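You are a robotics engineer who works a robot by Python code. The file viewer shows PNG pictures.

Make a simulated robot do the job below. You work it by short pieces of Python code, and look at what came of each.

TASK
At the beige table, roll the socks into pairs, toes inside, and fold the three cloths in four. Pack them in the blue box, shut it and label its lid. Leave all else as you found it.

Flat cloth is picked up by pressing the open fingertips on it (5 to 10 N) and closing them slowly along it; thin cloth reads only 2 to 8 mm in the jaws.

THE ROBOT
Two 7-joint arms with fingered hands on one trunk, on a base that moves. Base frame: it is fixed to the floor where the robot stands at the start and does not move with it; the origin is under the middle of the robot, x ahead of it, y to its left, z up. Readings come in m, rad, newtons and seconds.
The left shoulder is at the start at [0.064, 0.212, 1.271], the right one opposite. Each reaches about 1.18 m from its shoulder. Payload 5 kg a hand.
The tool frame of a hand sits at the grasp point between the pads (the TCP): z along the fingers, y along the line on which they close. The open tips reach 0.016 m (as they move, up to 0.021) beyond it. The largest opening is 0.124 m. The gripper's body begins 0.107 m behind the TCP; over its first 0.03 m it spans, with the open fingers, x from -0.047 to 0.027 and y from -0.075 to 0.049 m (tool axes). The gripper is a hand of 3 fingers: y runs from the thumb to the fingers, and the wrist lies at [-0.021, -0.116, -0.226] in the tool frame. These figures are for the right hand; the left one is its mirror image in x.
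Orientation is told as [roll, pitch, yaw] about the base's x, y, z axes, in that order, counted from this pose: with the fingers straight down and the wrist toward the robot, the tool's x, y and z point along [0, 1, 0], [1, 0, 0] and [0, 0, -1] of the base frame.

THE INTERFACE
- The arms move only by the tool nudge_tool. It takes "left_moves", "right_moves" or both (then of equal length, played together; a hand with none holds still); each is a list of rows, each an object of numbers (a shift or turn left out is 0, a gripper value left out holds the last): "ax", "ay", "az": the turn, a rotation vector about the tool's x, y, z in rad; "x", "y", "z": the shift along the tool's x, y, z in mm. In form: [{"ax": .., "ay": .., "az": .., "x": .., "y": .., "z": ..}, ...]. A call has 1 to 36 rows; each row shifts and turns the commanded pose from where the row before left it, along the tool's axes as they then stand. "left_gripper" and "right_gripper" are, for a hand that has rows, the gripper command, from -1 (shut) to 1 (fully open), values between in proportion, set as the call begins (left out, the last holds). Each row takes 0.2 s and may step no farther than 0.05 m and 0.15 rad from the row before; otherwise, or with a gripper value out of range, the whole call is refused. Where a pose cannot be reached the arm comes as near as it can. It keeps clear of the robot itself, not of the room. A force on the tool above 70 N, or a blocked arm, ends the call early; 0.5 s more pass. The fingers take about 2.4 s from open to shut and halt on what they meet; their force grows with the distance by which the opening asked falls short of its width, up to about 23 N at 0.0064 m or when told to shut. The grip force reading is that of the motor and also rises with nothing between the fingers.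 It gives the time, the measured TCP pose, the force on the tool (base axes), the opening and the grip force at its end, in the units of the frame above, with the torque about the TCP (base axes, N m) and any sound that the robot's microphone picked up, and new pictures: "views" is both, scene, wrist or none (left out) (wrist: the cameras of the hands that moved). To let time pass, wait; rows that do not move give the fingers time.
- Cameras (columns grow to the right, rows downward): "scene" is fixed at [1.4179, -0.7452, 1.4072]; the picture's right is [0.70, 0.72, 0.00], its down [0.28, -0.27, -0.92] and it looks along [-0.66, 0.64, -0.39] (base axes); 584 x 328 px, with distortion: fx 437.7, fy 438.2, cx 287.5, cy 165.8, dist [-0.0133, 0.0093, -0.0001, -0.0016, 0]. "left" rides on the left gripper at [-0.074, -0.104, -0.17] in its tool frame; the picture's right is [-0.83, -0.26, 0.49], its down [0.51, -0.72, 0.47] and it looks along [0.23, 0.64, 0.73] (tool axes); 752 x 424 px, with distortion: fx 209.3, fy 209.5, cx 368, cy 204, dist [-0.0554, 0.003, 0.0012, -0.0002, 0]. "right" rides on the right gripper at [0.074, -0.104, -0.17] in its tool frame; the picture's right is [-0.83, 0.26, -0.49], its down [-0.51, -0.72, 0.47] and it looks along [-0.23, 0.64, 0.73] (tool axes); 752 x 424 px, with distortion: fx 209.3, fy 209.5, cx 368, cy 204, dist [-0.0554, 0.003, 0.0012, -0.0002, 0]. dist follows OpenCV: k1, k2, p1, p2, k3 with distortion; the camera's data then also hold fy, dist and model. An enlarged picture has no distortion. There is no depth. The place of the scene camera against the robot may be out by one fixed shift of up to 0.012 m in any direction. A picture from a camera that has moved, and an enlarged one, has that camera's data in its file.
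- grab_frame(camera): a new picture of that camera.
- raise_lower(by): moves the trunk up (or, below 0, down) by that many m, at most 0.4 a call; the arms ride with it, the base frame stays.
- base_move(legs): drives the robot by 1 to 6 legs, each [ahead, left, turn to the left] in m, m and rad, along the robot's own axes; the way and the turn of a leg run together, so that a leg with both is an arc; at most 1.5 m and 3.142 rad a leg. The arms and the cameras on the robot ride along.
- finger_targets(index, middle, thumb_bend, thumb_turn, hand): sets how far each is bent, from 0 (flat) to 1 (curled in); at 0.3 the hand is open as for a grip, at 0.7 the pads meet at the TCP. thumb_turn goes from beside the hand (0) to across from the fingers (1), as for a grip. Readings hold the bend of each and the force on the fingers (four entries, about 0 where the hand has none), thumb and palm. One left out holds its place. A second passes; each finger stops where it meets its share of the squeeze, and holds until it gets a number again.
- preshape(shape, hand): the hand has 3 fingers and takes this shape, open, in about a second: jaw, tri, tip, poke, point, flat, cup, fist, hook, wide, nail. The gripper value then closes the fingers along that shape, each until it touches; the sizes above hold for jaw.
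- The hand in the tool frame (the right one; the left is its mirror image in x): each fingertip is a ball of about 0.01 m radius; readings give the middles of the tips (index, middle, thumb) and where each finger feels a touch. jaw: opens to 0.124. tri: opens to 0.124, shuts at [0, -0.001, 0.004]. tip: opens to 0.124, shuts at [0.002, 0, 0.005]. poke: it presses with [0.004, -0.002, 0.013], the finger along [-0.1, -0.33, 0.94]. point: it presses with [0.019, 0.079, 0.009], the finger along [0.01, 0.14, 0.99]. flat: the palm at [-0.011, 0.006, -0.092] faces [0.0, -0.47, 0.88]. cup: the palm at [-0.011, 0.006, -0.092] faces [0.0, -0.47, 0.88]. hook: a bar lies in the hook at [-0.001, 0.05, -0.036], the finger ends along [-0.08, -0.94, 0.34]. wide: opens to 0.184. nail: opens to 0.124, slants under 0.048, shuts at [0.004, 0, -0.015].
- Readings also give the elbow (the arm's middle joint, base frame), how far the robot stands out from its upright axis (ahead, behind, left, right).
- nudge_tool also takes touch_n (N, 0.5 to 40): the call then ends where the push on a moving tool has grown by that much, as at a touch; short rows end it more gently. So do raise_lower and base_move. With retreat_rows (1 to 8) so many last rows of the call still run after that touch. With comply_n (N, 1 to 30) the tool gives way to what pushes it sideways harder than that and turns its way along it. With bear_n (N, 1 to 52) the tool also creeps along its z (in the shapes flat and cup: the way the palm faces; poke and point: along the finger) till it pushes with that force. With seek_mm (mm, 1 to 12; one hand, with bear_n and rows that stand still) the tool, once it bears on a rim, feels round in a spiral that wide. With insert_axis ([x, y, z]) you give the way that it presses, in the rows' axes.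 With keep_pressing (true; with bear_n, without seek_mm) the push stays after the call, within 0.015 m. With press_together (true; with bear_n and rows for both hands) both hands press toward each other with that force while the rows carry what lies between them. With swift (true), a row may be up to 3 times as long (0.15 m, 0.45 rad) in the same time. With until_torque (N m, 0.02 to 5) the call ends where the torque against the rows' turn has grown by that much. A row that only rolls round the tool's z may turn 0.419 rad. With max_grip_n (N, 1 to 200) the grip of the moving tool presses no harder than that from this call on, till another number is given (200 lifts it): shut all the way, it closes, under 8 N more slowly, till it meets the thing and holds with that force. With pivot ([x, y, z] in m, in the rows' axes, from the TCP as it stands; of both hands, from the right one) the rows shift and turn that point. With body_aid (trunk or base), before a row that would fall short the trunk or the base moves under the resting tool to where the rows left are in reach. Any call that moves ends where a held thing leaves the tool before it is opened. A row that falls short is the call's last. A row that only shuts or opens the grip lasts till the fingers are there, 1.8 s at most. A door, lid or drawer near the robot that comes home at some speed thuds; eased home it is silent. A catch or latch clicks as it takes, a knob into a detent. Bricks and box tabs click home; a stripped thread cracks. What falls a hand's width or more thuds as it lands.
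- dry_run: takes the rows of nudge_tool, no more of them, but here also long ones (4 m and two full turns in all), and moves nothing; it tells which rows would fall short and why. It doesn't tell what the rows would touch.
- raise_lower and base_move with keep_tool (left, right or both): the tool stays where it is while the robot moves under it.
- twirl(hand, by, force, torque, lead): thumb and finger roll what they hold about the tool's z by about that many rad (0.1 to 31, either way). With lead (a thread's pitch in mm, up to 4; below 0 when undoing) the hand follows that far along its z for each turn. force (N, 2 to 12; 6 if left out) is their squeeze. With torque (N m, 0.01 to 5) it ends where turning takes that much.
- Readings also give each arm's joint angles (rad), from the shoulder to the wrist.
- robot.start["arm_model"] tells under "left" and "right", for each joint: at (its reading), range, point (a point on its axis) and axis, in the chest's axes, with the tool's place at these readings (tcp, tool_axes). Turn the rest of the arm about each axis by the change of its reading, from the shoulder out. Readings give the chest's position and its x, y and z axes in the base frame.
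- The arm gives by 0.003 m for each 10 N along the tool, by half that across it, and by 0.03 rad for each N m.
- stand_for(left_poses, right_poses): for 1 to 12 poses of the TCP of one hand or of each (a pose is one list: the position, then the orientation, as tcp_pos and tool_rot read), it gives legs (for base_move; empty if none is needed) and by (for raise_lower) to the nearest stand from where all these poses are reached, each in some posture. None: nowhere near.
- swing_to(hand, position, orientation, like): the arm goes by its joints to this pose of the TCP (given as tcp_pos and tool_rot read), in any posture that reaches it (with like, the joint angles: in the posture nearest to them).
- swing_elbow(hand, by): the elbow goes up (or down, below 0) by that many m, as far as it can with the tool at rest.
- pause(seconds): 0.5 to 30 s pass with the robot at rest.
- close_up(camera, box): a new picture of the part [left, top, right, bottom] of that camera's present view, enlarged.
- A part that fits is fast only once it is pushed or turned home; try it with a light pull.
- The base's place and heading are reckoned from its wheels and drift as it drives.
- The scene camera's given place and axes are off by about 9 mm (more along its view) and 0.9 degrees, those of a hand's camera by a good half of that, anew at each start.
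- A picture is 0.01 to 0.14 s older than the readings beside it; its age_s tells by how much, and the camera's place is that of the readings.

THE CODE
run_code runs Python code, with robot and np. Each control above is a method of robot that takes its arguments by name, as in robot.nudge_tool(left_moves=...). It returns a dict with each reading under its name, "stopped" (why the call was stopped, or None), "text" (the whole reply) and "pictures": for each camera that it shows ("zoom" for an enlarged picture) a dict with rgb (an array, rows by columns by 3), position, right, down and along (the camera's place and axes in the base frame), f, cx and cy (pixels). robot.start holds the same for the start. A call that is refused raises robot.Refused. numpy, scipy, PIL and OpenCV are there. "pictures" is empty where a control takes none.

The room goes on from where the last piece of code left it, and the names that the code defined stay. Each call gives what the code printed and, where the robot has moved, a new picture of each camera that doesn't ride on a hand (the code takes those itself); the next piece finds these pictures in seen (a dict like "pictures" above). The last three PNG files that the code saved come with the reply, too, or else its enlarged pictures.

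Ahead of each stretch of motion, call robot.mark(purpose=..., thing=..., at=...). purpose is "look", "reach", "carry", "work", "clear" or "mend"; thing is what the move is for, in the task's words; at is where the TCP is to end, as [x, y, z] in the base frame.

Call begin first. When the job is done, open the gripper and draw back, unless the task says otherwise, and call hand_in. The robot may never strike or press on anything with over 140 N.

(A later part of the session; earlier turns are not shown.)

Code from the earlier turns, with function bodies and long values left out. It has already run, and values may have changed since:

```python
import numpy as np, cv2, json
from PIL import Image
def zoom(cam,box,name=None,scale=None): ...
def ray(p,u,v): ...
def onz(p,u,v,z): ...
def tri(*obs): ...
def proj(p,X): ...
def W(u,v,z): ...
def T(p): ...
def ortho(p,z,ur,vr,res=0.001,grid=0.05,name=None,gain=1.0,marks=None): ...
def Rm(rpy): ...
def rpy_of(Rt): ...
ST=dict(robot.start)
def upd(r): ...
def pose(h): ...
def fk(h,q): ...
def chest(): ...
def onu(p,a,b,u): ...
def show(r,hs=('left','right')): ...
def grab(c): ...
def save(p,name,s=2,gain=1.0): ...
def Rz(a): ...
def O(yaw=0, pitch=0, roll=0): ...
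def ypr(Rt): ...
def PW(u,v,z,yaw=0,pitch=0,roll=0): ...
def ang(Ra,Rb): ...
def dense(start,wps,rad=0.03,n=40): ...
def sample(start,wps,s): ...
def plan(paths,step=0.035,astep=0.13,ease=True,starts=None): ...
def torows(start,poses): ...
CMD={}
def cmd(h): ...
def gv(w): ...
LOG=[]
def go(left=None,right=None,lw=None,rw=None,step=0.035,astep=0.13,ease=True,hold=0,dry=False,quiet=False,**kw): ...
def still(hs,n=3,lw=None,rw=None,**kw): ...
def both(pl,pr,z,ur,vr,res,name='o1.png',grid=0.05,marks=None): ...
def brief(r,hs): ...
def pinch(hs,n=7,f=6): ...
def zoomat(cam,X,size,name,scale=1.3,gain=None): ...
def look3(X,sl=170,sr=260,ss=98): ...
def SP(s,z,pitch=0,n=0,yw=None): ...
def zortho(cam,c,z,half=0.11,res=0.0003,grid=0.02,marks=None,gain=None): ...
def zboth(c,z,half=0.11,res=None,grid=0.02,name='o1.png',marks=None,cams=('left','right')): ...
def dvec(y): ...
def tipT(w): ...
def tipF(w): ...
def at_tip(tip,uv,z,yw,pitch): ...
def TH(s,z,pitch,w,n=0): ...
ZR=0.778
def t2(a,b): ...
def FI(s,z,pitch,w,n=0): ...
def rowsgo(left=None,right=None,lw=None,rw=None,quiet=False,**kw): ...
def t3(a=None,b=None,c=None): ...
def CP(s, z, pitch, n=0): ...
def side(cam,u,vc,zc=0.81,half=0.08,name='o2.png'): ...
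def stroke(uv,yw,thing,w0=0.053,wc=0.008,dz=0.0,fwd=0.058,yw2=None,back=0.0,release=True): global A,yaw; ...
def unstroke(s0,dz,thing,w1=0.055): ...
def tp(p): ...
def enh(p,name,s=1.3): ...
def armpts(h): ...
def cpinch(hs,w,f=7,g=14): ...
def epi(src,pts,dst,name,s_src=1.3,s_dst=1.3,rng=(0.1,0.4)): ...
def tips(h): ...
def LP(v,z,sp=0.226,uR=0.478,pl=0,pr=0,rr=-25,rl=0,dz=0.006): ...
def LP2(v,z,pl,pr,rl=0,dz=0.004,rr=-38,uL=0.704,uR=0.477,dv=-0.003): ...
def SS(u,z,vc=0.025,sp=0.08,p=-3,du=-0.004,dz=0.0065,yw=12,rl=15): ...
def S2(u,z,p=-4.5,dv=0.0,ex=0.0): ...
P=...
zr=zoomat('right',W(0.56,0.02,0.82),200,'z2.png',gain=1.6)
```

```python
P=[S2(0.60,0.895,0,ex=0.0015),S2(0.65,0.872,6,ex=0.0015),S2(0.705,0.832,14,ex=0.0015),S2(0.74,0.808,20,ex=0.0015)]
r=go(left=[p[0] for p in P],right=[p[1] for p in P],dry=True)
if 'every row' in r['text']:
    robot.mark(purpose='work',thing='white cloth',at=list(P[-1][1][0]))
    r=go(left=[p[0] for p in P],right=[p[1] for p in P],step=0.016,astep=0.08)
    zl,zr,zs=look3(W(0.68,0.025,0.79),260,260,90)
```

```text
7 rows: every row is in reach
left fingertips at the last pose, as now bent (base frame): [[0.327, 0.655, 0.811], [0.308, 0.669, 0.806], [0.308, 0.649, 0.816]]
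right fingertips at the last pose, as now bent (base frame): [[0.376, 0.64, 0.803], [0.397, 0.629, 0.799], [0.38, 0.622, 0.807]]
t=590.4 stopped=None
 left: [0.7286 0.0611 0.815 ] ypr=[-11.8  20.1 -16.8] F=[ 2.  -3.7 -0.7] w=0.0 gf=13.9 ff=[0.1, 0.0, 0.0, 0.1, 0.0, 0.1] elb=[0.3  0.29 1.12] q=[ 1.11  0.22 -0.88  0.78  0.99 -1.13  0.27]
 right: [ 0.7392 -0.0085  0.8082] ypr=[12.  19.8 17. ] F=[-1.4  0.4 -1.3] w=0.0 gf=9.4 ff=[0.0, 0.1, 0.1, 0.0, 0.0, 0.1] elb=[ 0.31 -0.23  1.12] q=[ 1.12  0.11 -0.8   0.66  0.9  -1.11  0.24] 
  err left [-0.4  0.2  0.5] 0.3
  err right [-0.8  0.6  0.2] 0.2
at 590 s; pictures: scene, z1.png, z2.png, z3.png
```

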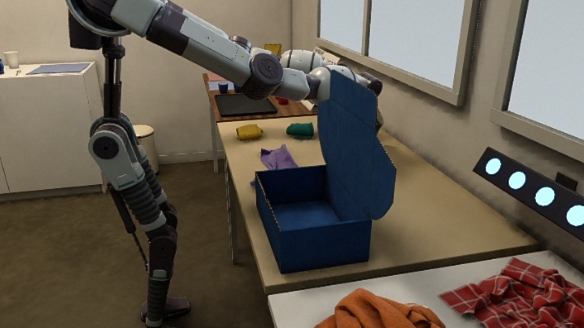

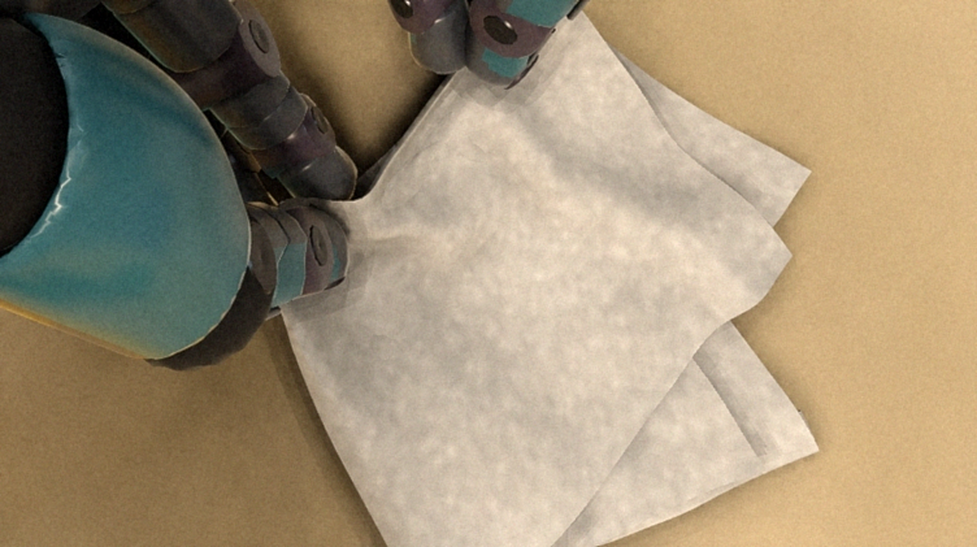

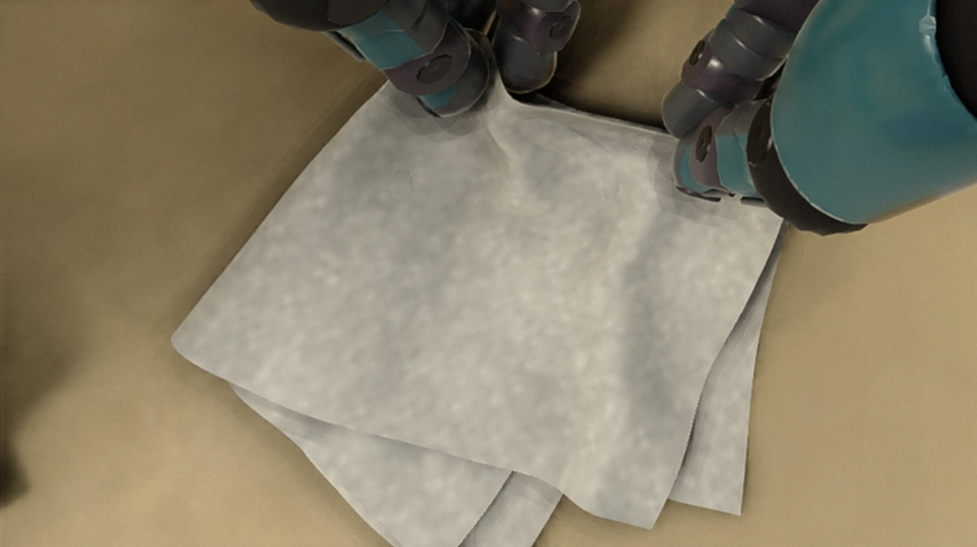

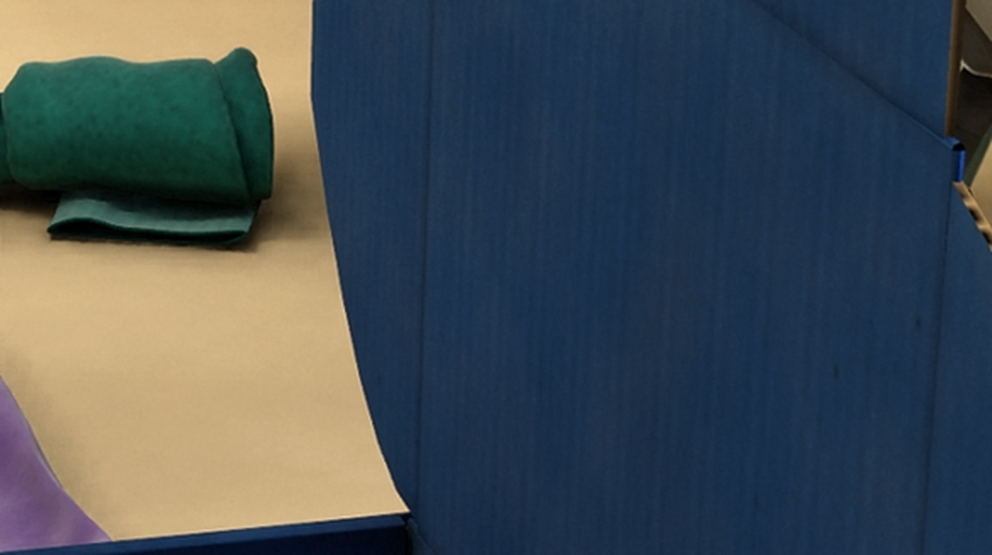

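```python
zboth((0.66,0.02),0.784,half=0.12)
```

```text
at 590 s; pictures: o1.png
```

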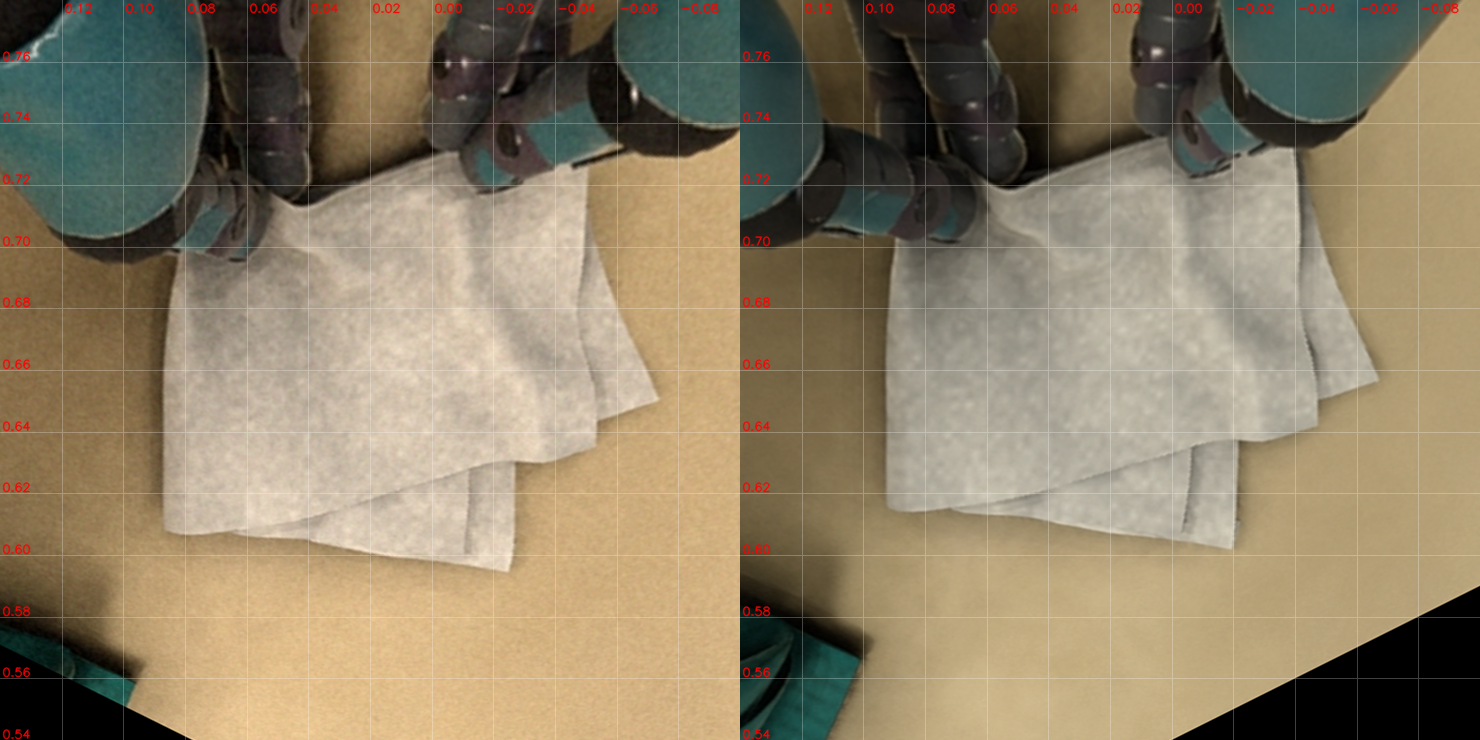

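```python
robot.mark(purpose='clear',thing='white cloth',at=list(W(0.72,-0.02,0.86)))
a,b=S2(0.742,0.809,20,ex=0.0015)
r=go(left=[a],right=[b],lw=0.024,rw=0.024,hold=2,quiet=True)
P=[S2(0.768,0.816,14,ex=0.002),S2(0.745,0.865,4,ex=0.015)]
r=go(left=[p[0] for p in P],right=[p[1] for p in P],step=0.015,astep=0.1)
zboth((0.67,0.02),0.784,half=0.12)
```

```text
t=593.5 stopped=None
 left: [0.7348 0.075  0.8714] ypr=[-11.9   4.1 -17.1] F=[ 1.3 -1.1 -0.4] w=0.0252 gf=0.0 ff=[0.0, 0.0, 0.0, 0.0, 0.0, 0.0] elb=[0.26 0.37 1.1 ] q=[ 1.02  0.39 -0.87  1.16  0.91 -0.97  0.39]
 right: [ 0.7449 -0.0223  0.8649] ypr=[11.8  3.7 16.9] F=[ 0.4 -1.7 -1.3] w=0.0237 gf=0.1 ff=[0.0, 0.0, 0.0, 0.1, 0.0, 0.1] elb=[ 0.26 -0.32  1.08] q=[ 1.    0.29 -0.79  1.1   0.8  -0.99  0.38] 
  err left [ 0.8  0.6 -0.1] 0.2
  err right [-0.1  0.3 -0.1] 0.4
at 594 s; pictures: scene, o1.png
```

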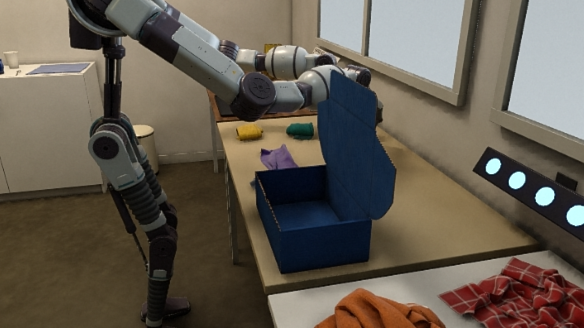

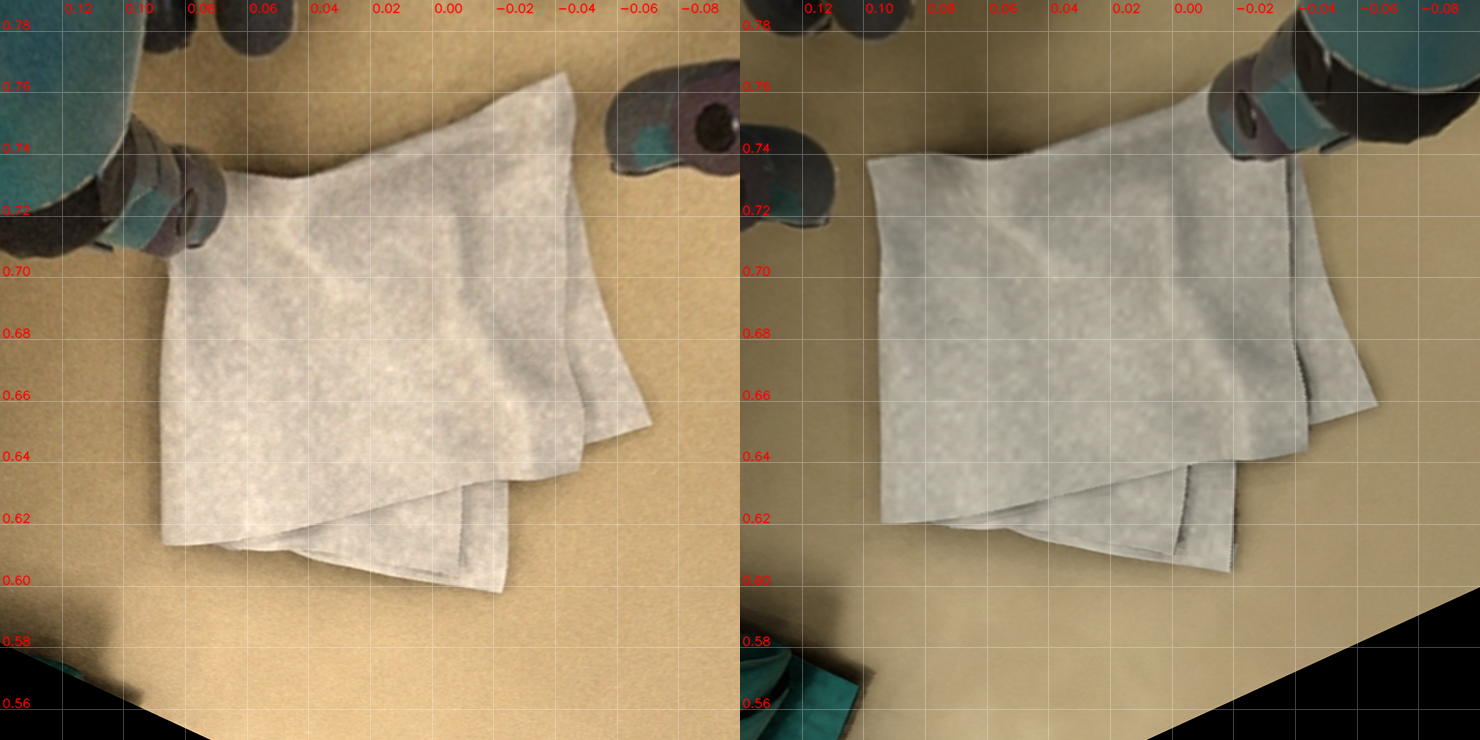

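```python
Rb=O(-4.5,-5.5,22)
w=0.044; y=w/2+0.0115
th_t=np.array([0,-y,0.003]); mid_t=np.array([-0.016,y,0.005])
tcp=W(0.612,-0.0125,0.7905+0.012)-Rb@th_t
print(T(tcp),T(tcp+Rb@mid_t),T(tcp+Rb@np.array([0.009,y,0.004])))
robot.mark(purpose='mend',thing='white cloth',at=list(tcp))
Lp=[PW(0.60,0.10,0.92,-15,0,-12),PW(0.40,0.09,0.93,-20,0,-8)]
Rp=[PW(0.70,-0.03,0.85,4,-2,19),(tcp,Rb)]
r=go(left=Lp,right=Rp,rw=w+0.002)
print(tips('right'))
zr=zoomat('right',W(0.64,-0.02,0.785),170,'z2.png',gain=1.5)
for t in tips('right'): print(proj(zr,W(t[0],t[1],0.781))*1.3)
zl=zoomat('left',W(0.38,-0.05,0.79),420,'z1.png',gain=1.6)
```

```text
[ 0.6449 -0.0162  0.8085] [ 0.6781 -0.0318  0.8011] [ 0.6789 -0.009   0.8114]
t=596.2 stopped=None
 left: [0.3989 0.0912 0.9288] ypr=[-20.3  -0.4  -8. ] F=[ 1.  -0.8  0. ] w=0.0252 gf=0.0 ff=[0.0, 0.1, 0.0, 0.1, 0.0, 0.1] elb=[0.08 0.55 1.08] q=[ 0.64  0.84 -0.88  2.23  0.57 -1.2   0.8 ]
 right: [ 0.645  -0.0172  0.8085] ypr=[-4.2 -5.2 22. ] F=[ 1.  -1.9 -1. ] w=0.0437 gf=0.1 ff=[0.1, 0.0, 0.0, 0.0, 0.1, 0.0] elb=[ 0.14 -0.36  0.99] q=[ 0.64  0.37 -0.71  1.51  0.32 -0.89  0.91] 
  err left [-1.1  1.2 -1.2] 0.5
  err right [ 0.1 -1.   0. ] 0.4
[[ 0.6778 -0.0091  0.8099]
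 [ 0.677  -0.0329  0.8009]
 [ 0.6132 -0.014   0.8013]]
[[469.4968 110.3215]]
[[577.4238 140.9256]]
[[429.6634 410.5346]]
at 596 s; pictures: scene, z2.png, z1.png
```

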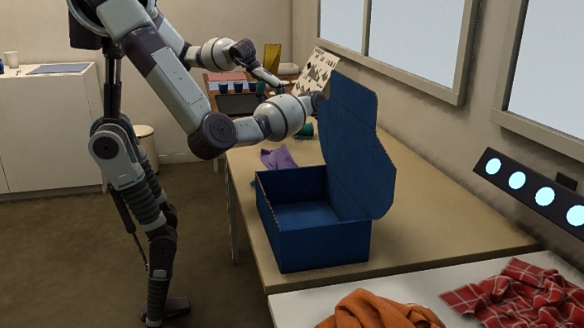

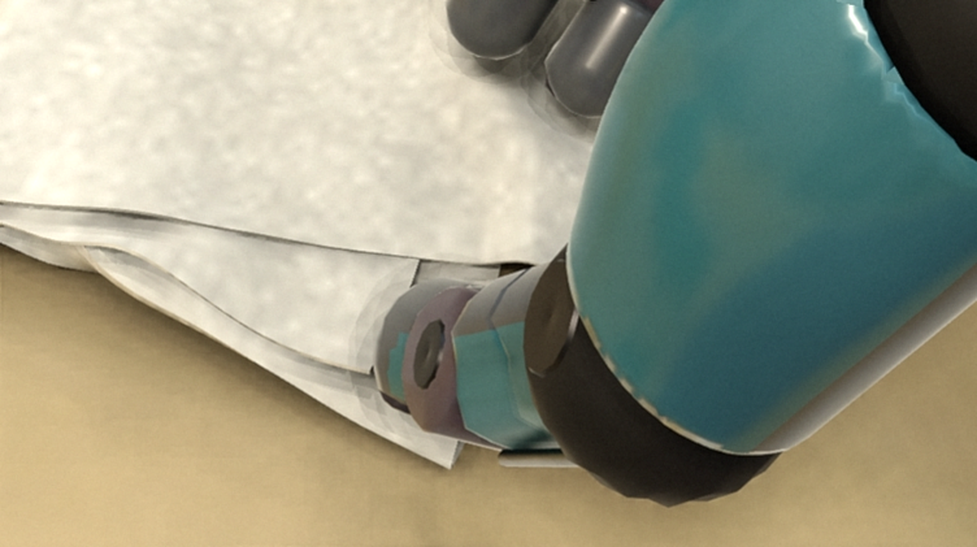

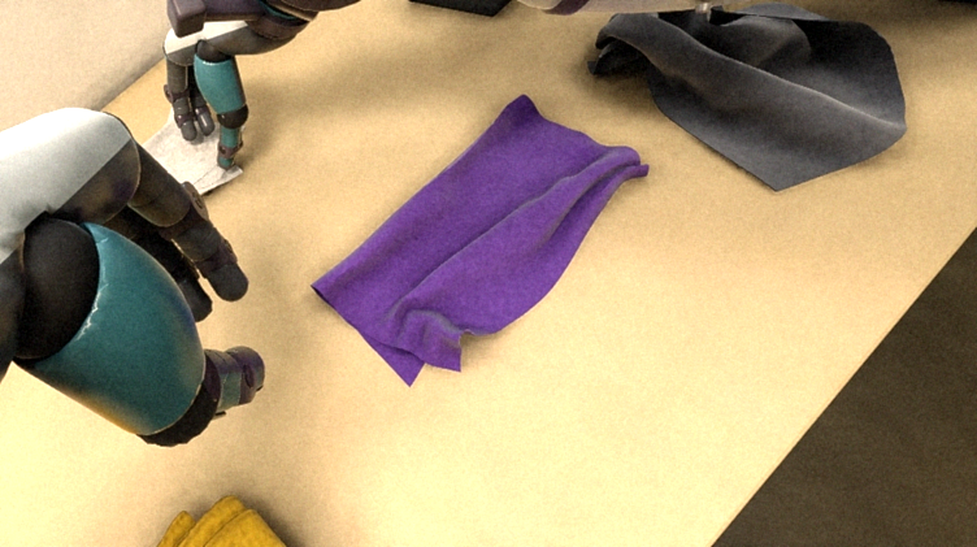

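```python
r=go(right=[(W(0.645,-0.017,0.7975),Rb)],step=0.006)
r=still(['right'],2,bear_n=5)
d=Rb.T@(W(-0.005,0.004,0)-W(0,0,0))*1000/7
r=upd(robot.nudge_tool(right_moves=[dict(x=d[0],y=d[1],z=d[2])]*7,right_gripper=gv(0.016),bear_n=5,max_grip_n=7)); CMD.pop('right',None); brief(r,['right'])
print(tips('right'))
zr=zoomat('right',W(0.64,-0.0,0.785),220,'z2.png',gain=1.4)
zl=zoomat('left',W(0.64,-0.0,0.785),130,'z1.png',gain=1.5)
```

```text
t=597.0 stopped=None
 right: [ 0.6446 -0.0156  0.7982] ypr=[-4.6 -5.6 22. ] F=[ 0.6 -2.   0.9] w=0.044 gf=0.1 ff=[0.0, 0.1, 0.0, 0.0, 1.2, 0.0] elb=[ 0.13 -0.35  0.98] q=[ 0.63  0.36 -0.71  1.49  0.29 -0.87  0.91] 
  err right [-0.4  1.4  0.7] 0.1
t=597.7 stopped=None
 right: [ 0.6446 -0.0158  0.7977] ypr=[-4.6 -5.6 22. ] F=[ 0.3 -3.4  3.7] w=0.0462 gf=0.1 ff=[0.1, 0.0, 0.0, 0.1, 4.0, 0.0] elb=[ 0.13 -0.35  0.98] q=[ 0.63  0.36 -0.71  1.49  0.3  -0.87  0.91] 
t=599.6 stopped=None
 right: [ 0.6403 -0.0115  0.7969] ypr=[-4.6 -5.9 21.9] F=[ 1.7 -2.3  3.3] w=0.0166 gf=5.1 ff=[0.0, 1.8, 0.0, 0.0, 0.1, 0.1] elb=[ 0.13 -0.35  0.98] q=[ 0.62  0.35 -0.71  1.5   0.28 -0.87  0.92] 
[[ 0.6517 -0.0042  0.7985]
 [ 0.6553 -0.0275  0.7903]
 [ 0.627  -0.0101  0.7948]]
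at 600 s; pictures: scene, z2.png, z1.png
```

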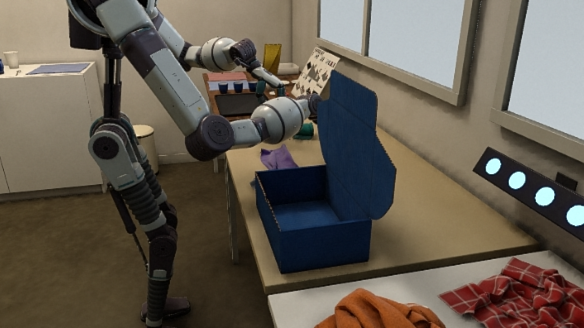

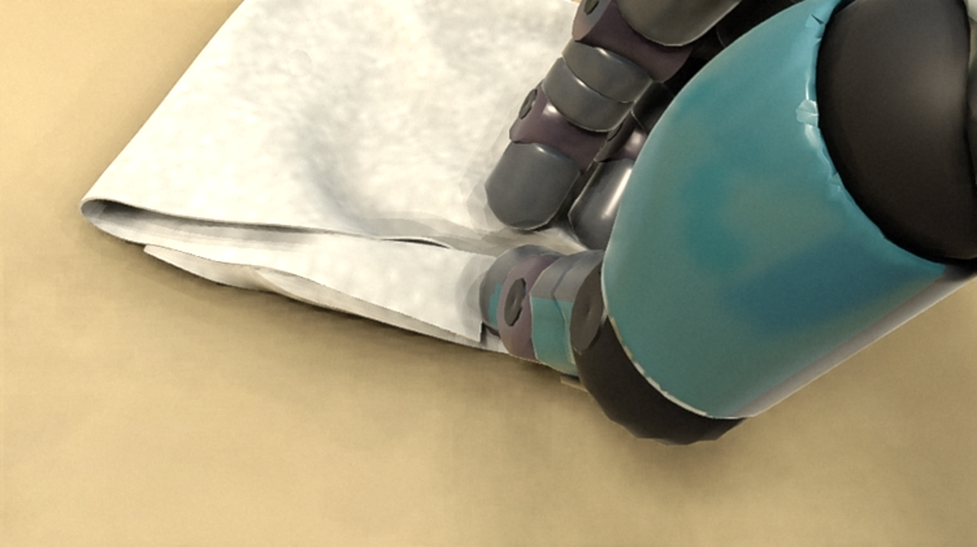

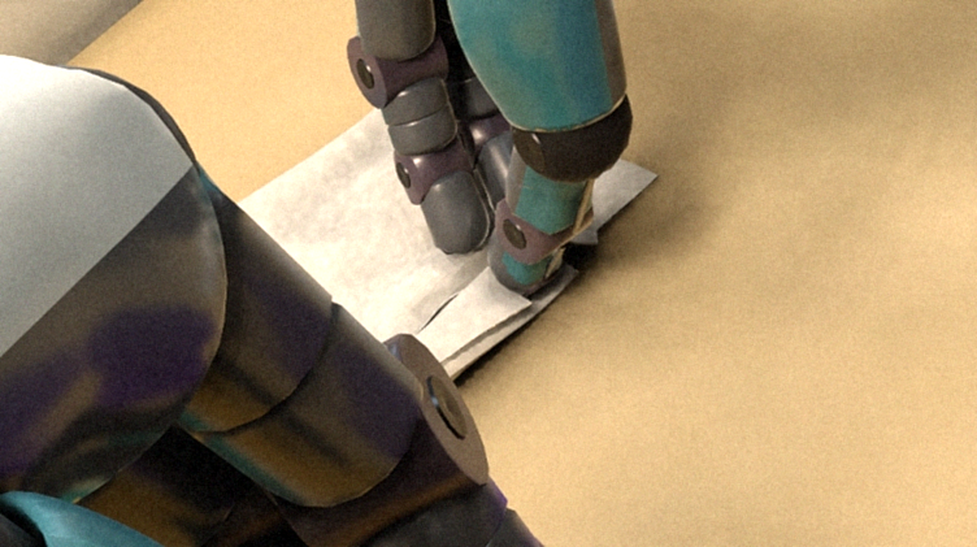

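```python
r=go(right=[(W(0.640,-0.012,0.812),Rb),PW(0.65,-0.05,0.86,-4,-4,18)],step=0.012,max_grip_n=16)
zboth((0.67,0.02),0.784,half=0.12)
```

```text
t=600.9 stopped=stopped in row 4 (right hand): the held thing left the tool; the commanded pose is now the measured one
 right: [ 0.6409 -0.0154  0.8173] ypr=[-4.6 -5.2 21.8] F=[ 0.6 -2.2 -0.1] w=0.0166 gf=0.0 ff=[0.0, 0.0, 0.1, 0.0, 0.0, 0.1] elb=[ 0.13 -0.36  0.98] q=[ 0.63  0.36 -0.7   1.54  0.3  -0.92  0.91] 
  err right [ -9.1  34.6 -42.7] 4.0
at 601 s; pictures: scene, o1.png
```

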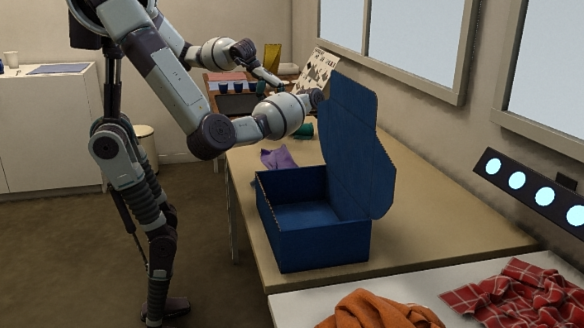

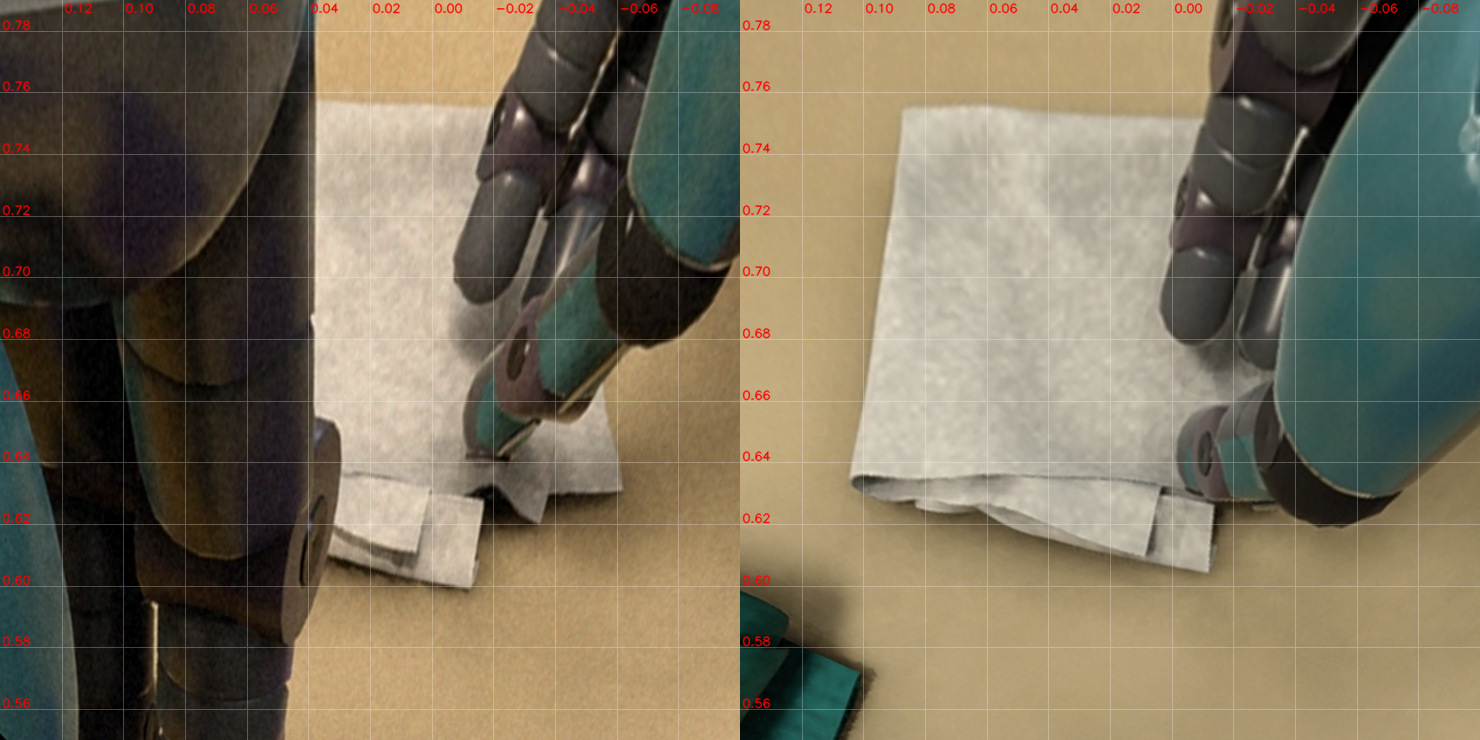

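```python
def tool_tips(h):
    p,Rr=pose(h); return np.array([Rr.T@(W(*t)-p) for t in tips(h)])
tr=tool_tips('right'); tl=tool_tips('left'); print(tr,tl)
Rp=O(10,6,28); Rl=O(-12,8,-30)
def at_mid(h,R,u,v,z): return (W(u,v,z)-R@(tr if h=='right' else tl)[1],R)
pr=at_mid('right',Rp,0.672,-0.037,0.797); plf=at_mid('left',Rl,0.612,0.014,0.812)
print([T(pr[0]+Rp@t) for t in tr],[T(plf[0]+Rl@t) for t in tl])
print(np.linalg.norm((pr[0]+Rp@np.array([0.074,-0.104,-0.17]))-(plf[0]+Rl@np.array([-0.074,-0.104,-0.17]))))
robot.mark(purpose='mend',thing='white cloth',at=list(plf[0]))
r=go(left=[PW(0.54,0.04,0.87,-14,4,-22),plf],right=[PW(0.65,-0.02,0.82,4,2,25),pr])
zboth((0.65,0.0),0.784,half=0.08)
print(tips('left'),tips('right'))
```

```text
[[ 0.0092  0.017   0.0054]
 [-0.0158  0.0177  0.0051]
 [ 0.0004 -0.0189  0.0032]] [[-0.0077  0.0218  0.0048]
 [ 0.0162  0.0221  0.0043]
 [ 0.0005 -0.0232  0.0038]]
[array([ 0.6686, -0.015 ,  0.8085]), array([ 0.672, -0.037,  0.797]), array([ 0.6348, -0.0299,  0.8101])] [array([ 0.6089, -0.0068,  0.8234]), array([0.612, 0.014, 0.812]), array([0.5665, 0.01  , 0.8265])]
0.116035150507518
t=603.0 stopped=None
 left: [0.5897 0.006  0.8262] ypr=[-12.1   8.2 -30.3] F=[ 1.5 -1.6 -0.6] w=0.0252 gf=0.0 ff=[0.0, 0.1, 0.1, 0.0, 0.0, 0.1] elb=[0.17 0.41 1.03] q=[ 0.78  0.47 -0.85  1.48  0.92 -0.94  0.62]
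 right: [ 0.6527 -0.0285  0.8092] ypr=[10.1  6.1 28.1] F=[-0.  -2.1 -1.4] w=0.0166 gf=0.0 ff=[0.0, 0.1, 0.0, 0.0, 0.0, 0.1] elb=[ 0.19 -0.37  1.03] q=[ 0.79  0.4  -0.74  1.3   0.91 -0.92  0.47] 
  err left [-0.  -0.5 -0.6] 0.4
  err right [-1.2 -0.  -1.5] 0.1
[[ 0.6089 -0.0073  0.8228]
 [ 0.6119  0.0134  0.8113]
 [ 0.5665  0.0095  0.826 ]] [[ 0.6691 -0.0147  0.8075]
 [ 0.6708 -0.037   0.7955]
 [ 0.6336 -0.03    0.8086]]
at 603 s; pictures: scene, o1.png
```

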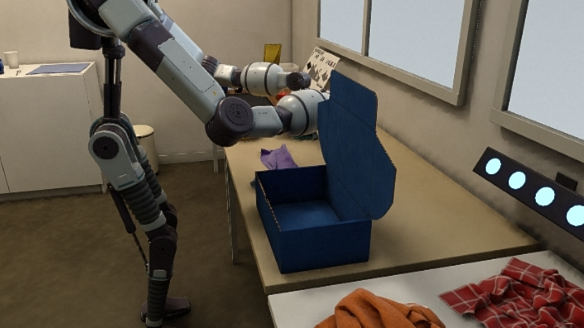

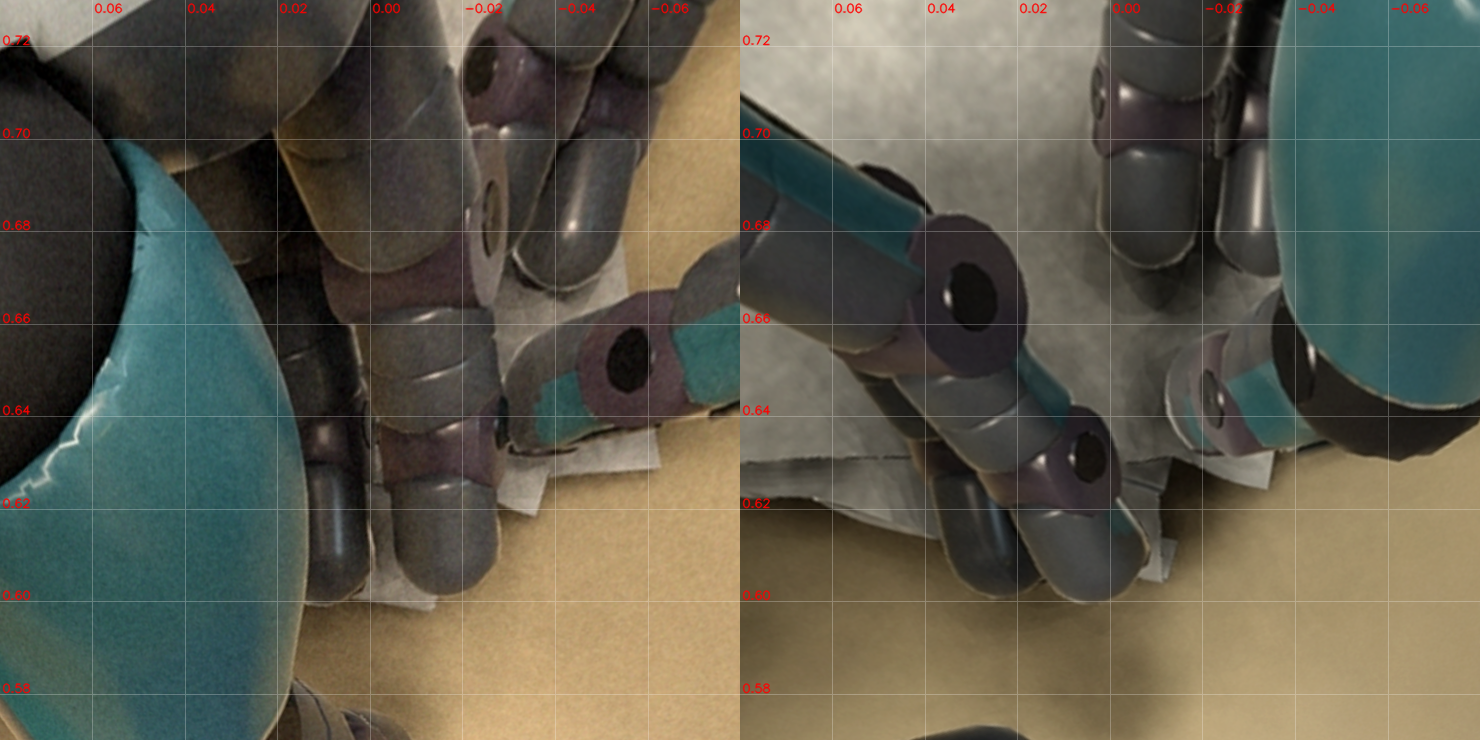

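```python
pr=at_mid('right',Rp,0.702,-0.038,0.7905); plf=at_mid('left',Rl,0.615,0.012,0.797)
r=go(left=[at_mid('left',Rl,0.614,0.012,0.808),plf],right=[at_mid('right',Rp,0.70,-0.038,0.798),pr],step=0.012)
r=still(['left','right'],2,bear_n=4)
d=Rl.T@(W(0.007,-0.027,0)-W(0,0,0))*1000/6
r=upd(robot.nudge_tool(left_moves=[dict(x=d[0],y=d[1],z=d[2])]*6,right_moves=[dict(z=0.0)]*6,bear_n=4)); CMD.clear(); brief(r,['left','right'])
print(tips('left'),tips('right'))
zr=zoomat('right',W(0.65,0.01,0.785),240,'z2.png',gain=1.4)
```

```text
t=604.7 stopped=None
 left: [0.5924 0.0055 0.8116] ypr=[-12.    8.  -29.7] F=[ 1.6 -1.9  0.5] w=0.0252 gf=0.1 ff=[0.1, 0.0, 0.1, 0.0, 0.0, 0.0] elb=[0.17 0.41 1.03] q=[ 0.77  0.46 -0.86  1.46  0.92 -0.92  0.61]
 right: [ 0.6848 -0.03    0.8033] ypr=[10.   6.1 28.1] F=[ 0.1 -1.9 -1.3] w=0.0166 gf=0.0 ff=[0.1, 0.0, 0.0, 0.1, 0.1, 0.0] elb=[ 0.21 -0.35  1.04] q=[ 0.84  0.35 -0.74  1.17  0.95 -0.9   0.39] 
  err left [-0.4  0.9 -0.2] 0.3
  err right [ 0.9 -0.5 -0.9] 0.1
t=605.7 stopped=None
 left: [0.5914 0.0037 0.8104] ypr=[-12.    7.9 -29.7] F=[ 2.5 -1.2  3.9] w=0.0259 gf=0.1 ff=[0.1, 0.0, 0.0, 0.0, 0.0, 0.0] elb=[0.17 0.4  1.03] q=[ 0.77  0.46 -0.86  1.45  0.91 -0.92  0.61]
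 right: [ 0.6839 -0.0285  0.8019] ypr=[10.   6.  28.1] F=[ 0.7 -2.3  1.6] w=0.017 gf=0.1 ff=[0.1, 0.1, 0.0, 0.0, 0.1, 0.1] elb=[ 0.21 -0.35  1.04] q=[ 0.84  0.35 -0.74  1.17  0.94 -0.9   0.39] 
t=607.5 stopped=None
 left: [ 0.6   -0.021  0.812] ypr=[-11.9   7.8 -29.5] F=[ 1.6 -0.9  2.5] w=0.0255 gf=0.1 ff=[0.1, 0.0, 0.0, 0.1, 0.0, 0.0] elb=[0.18 0.38 1.02] q=[ 0.78  0.41 -0.87  1.42  0.88 -0.92  0.63]
 right: [ 0.6839 -0.0288  0.8024] ypr=[10.   5.9 28. ] F=[ 0.2 -2.5  3.8] w=0.0166 gf=0.0 ff=[0.2, 0.1, 0.0, 0.0, 0.0, 0.0] elb=[ 0.21 -0.35  1.04] q=[ 0.84  0.35 -0.74  1.17  0.94 -0.9   0.39] 
[[ 0.6192 -0.0343  0.8087]
 [ 0.6234 -0.0142  0.7959]
 [ 0.5767 -0.0176  0.8116]] [[ 0.7004 -0.015   0.8007]
 [ 0.7014 -0.0373  0.7894]
 [ 0.6648 -0.0302  0.8017]]
at 607 s; pictures: scene, z2.png
```

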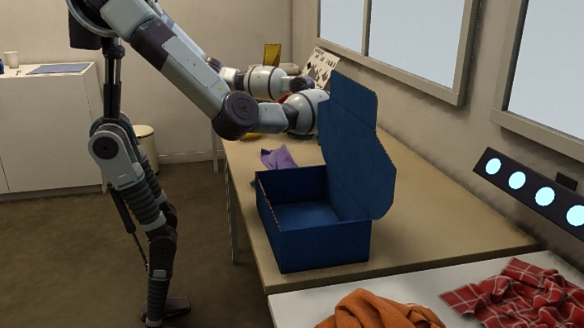

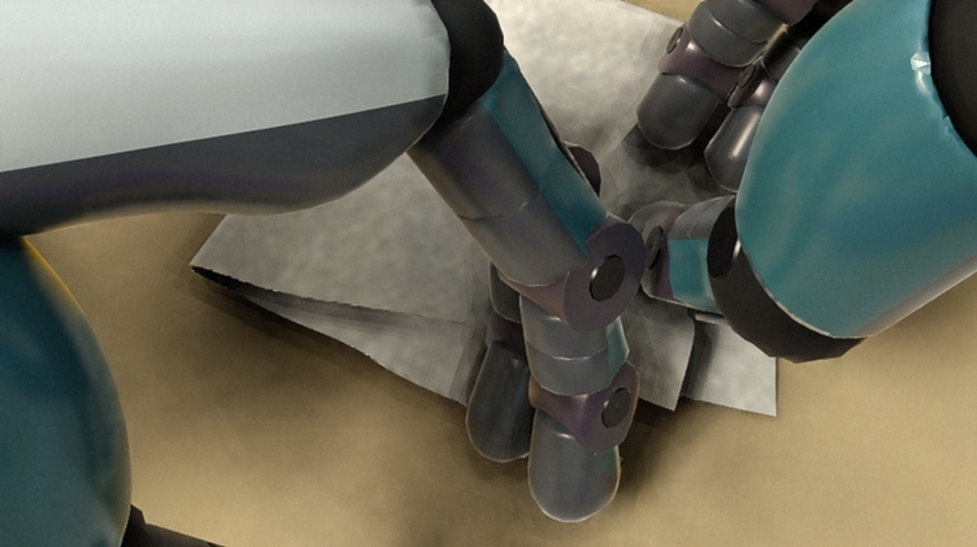

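```python
robot.mark(purpose='clear',thing='white cloth',at=list(W(0.56,-0.12,0.90)))
pl_,_=pose('left'); pr_,_=pose('right')
r=go(left=[(pl_+np.array([0,0,0.018]),Rl),PW(0.54,0.09,0.90,-14,2,-15)],right=[(pr_+np.array([0,0,0.018]),Rp),PW(0.58,-0.14,0.90,10,2,12)],lw=0.026,rw=0.02,step=0.025)
zboth((0.67,0.02),0.784,half=0.12)
```

```text
t=609.8 stopped=None
 left: [0.5391 0.0894 0.899 ] ypr=[-14.    1.9 -15.3] F=[ 1.2 -0.3 -0.8] w=0.027 gf=0.0 ff=[0.0, 0.0, 0.0, 0.1, 0.0, 0.0] elb=[0.13 0.5  1.07] q=[ 0.76  0.68 -0.85  1.84  0.74 -1.09  0.7 ]
 right: [ 0.5792 -0.139   0.8981] ypr=[ 9.6  2.3 12. ] F=[ 0.3 -1.8 -0.9] w=0.0211 gf=0.1 ff=[0.0, 0.0, 0.0, 0.1, 0.0, 0.0] elb=[ 0.13 -0.48  1.06] q=[ 0.72  0.67 -0.72  1.76  0.71 -1.14  0.62] 
  err left [-0.9 -0.6 -1. ] 0.3
  err right [-0.8  1.  -1.9] 0.5
at 610 s; pictures: scene, o1.png
```

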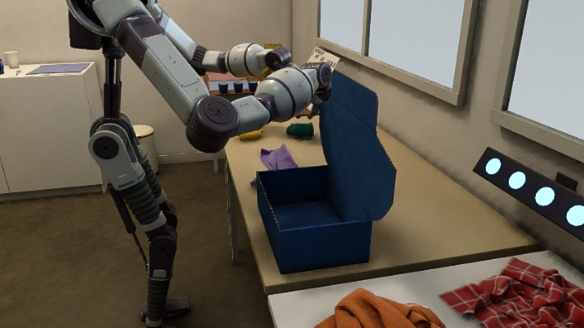

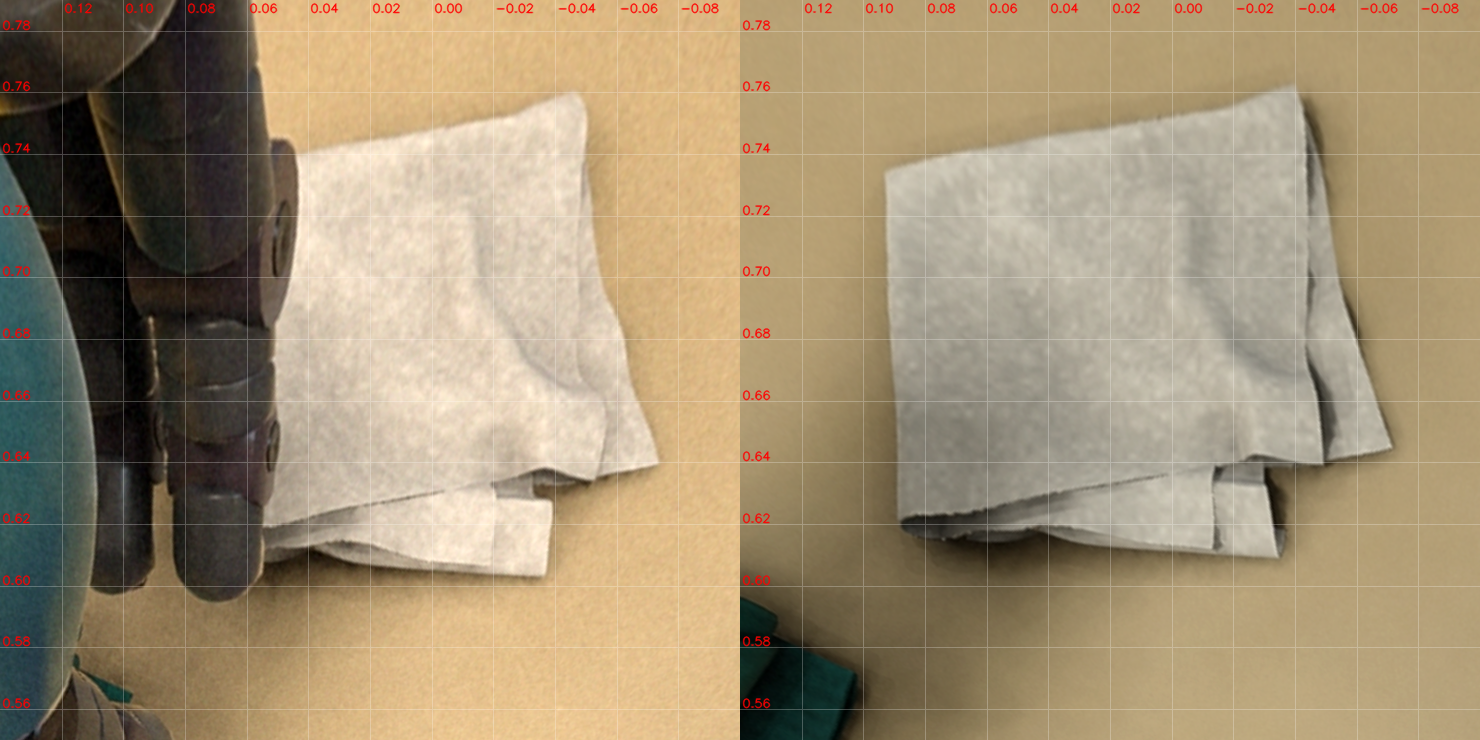

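```python
s0=robot.start['pictures']['scene']; s1=grab('scene')
a=s0['rgb'][50:290,230:430].astype(float); b=s1['rgb'][50:290,230:430].astype(float)
im=np.hstack([a,b,np.clip(128+3*(b-a),0,255)]).astype(np.uint8)
Image.fromarray(cv2.resize(np.clip(im*1.3,0,255).astype(np.uint8),None,fx=2.5,fy=2.5,interpolation=cv2.INTER_CUBIC)).save('z1.png')
ap=armpts('right'); print(ap)
fl=np.array([0.47,-0.342,1.064])
for s in np.linspace(0,1,6):
    q=ap[3]+(ap[5]-ap[3])*s; print(q.round(3),np.linalg.norm(q-fl).round(3))
z2=zoomat('left',W(0.45,-0.35,1.04),260,'z2.png')
print(LOG[-1])
```

```text
[[-0.1037 -0.1238  1.3731]
 [-0.1034 -0.2075  1.3731]
 [-0.0421 -0.2962  1.2784]
 [ 0.1316 -0.4845  1.0596]
 [ 0.2589 -0.4135  1.063 ]
 [ 0.4851 -0.224   1.1189]
 [ 0.5144 -0.2097  1.0747]]
[ 0.132 -0.484  1.06 ] 0.367
[ 0.202 -0.432  1.071] 0.283
[ 0.273 -0.38   1.083] 0.202
[ 0.344 -0.328  1.095] 0.131
[ 0.414 -0.276  1.107] 0.096
[ 0.485 -0.224  1.119] 0.131
t: 609.8
left_tcp_pos: [0.1966, 0.5099, 0.899]
left_tool_rot: [-0.267, 0.033, 0.794]
left_contact_force: [0.9, 0.9, -0.8]
left_ft_torque: [-0.17, 0.1, -0.1]
left_gripper_width: 0.027
left_gripper_force: 0.0
left_shape: jaw
left_bend: [0.62, 0.61, 0.61, 1.0]
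left_finger forces: [0.0, 0.0, 0.0, 0.1, 0.0, 0.0]
left_fingertips: [[-0.0081, 0.023, 0.0045], [0.0145, 0.0236, 0.0053], [0.0003, -0.0238, 0.0036]]
left_joint angles: [0.756, 0.684, -0.85, 1.84, 0.735, -1.086, 0.705]
left_elbow: [-0.361, 0.3689, 1.0679]
right_tcp_pos: [0.4137, 0.4285, 0.8981]
right_tool_rot: [0.21, 0.04, 1.206]
right_contact_force: [1.7, -0.6, -0.9]
right_ft_torque: [0.15, 0.31, 0.15]
right_gripper_width: 0.0211
right_gripper_force: 0.1
right_shape: jaw
right_bend: [0.64, 0.64, 0.63, 1.0]
right_finger forces: [0.0, 0.0, 0.0, 0.1, 0.0, 0.0]
right_fingertips: [[0.0092, 0.019, 0.0055], [-0.0149, 0.0199, 0.0056], [-0.0005, -0.0193, 0.003]]
right_joint angles: [0.721, 0.668, -0.724, 1.763, 0.707, -1.141, 0.625]
right_elbow: [0.4839, -0.133, 1.06]
left joints allow a turn about the tool's z of: [3.491, -2.269]
right joints allow a turn about the tool's z of: [2.443, -3.316]
trunk travel left (down, up): [-0.556, 0.007]
robot x, y, heading: [-0.0582, -0.0925, 1.038]
stands out: [0.77, 0.26, 0.59, 0.59]
chest position: [-0.0664, -0.1046, 1.376]
chest axes: [[0.4993, 0.8537, -0.1479], [-0.8632, 0.5049, -0.0001], [0.0746, 0.1277, 0.989]]
at 610 s; pictures: z1.png, z2.png
```

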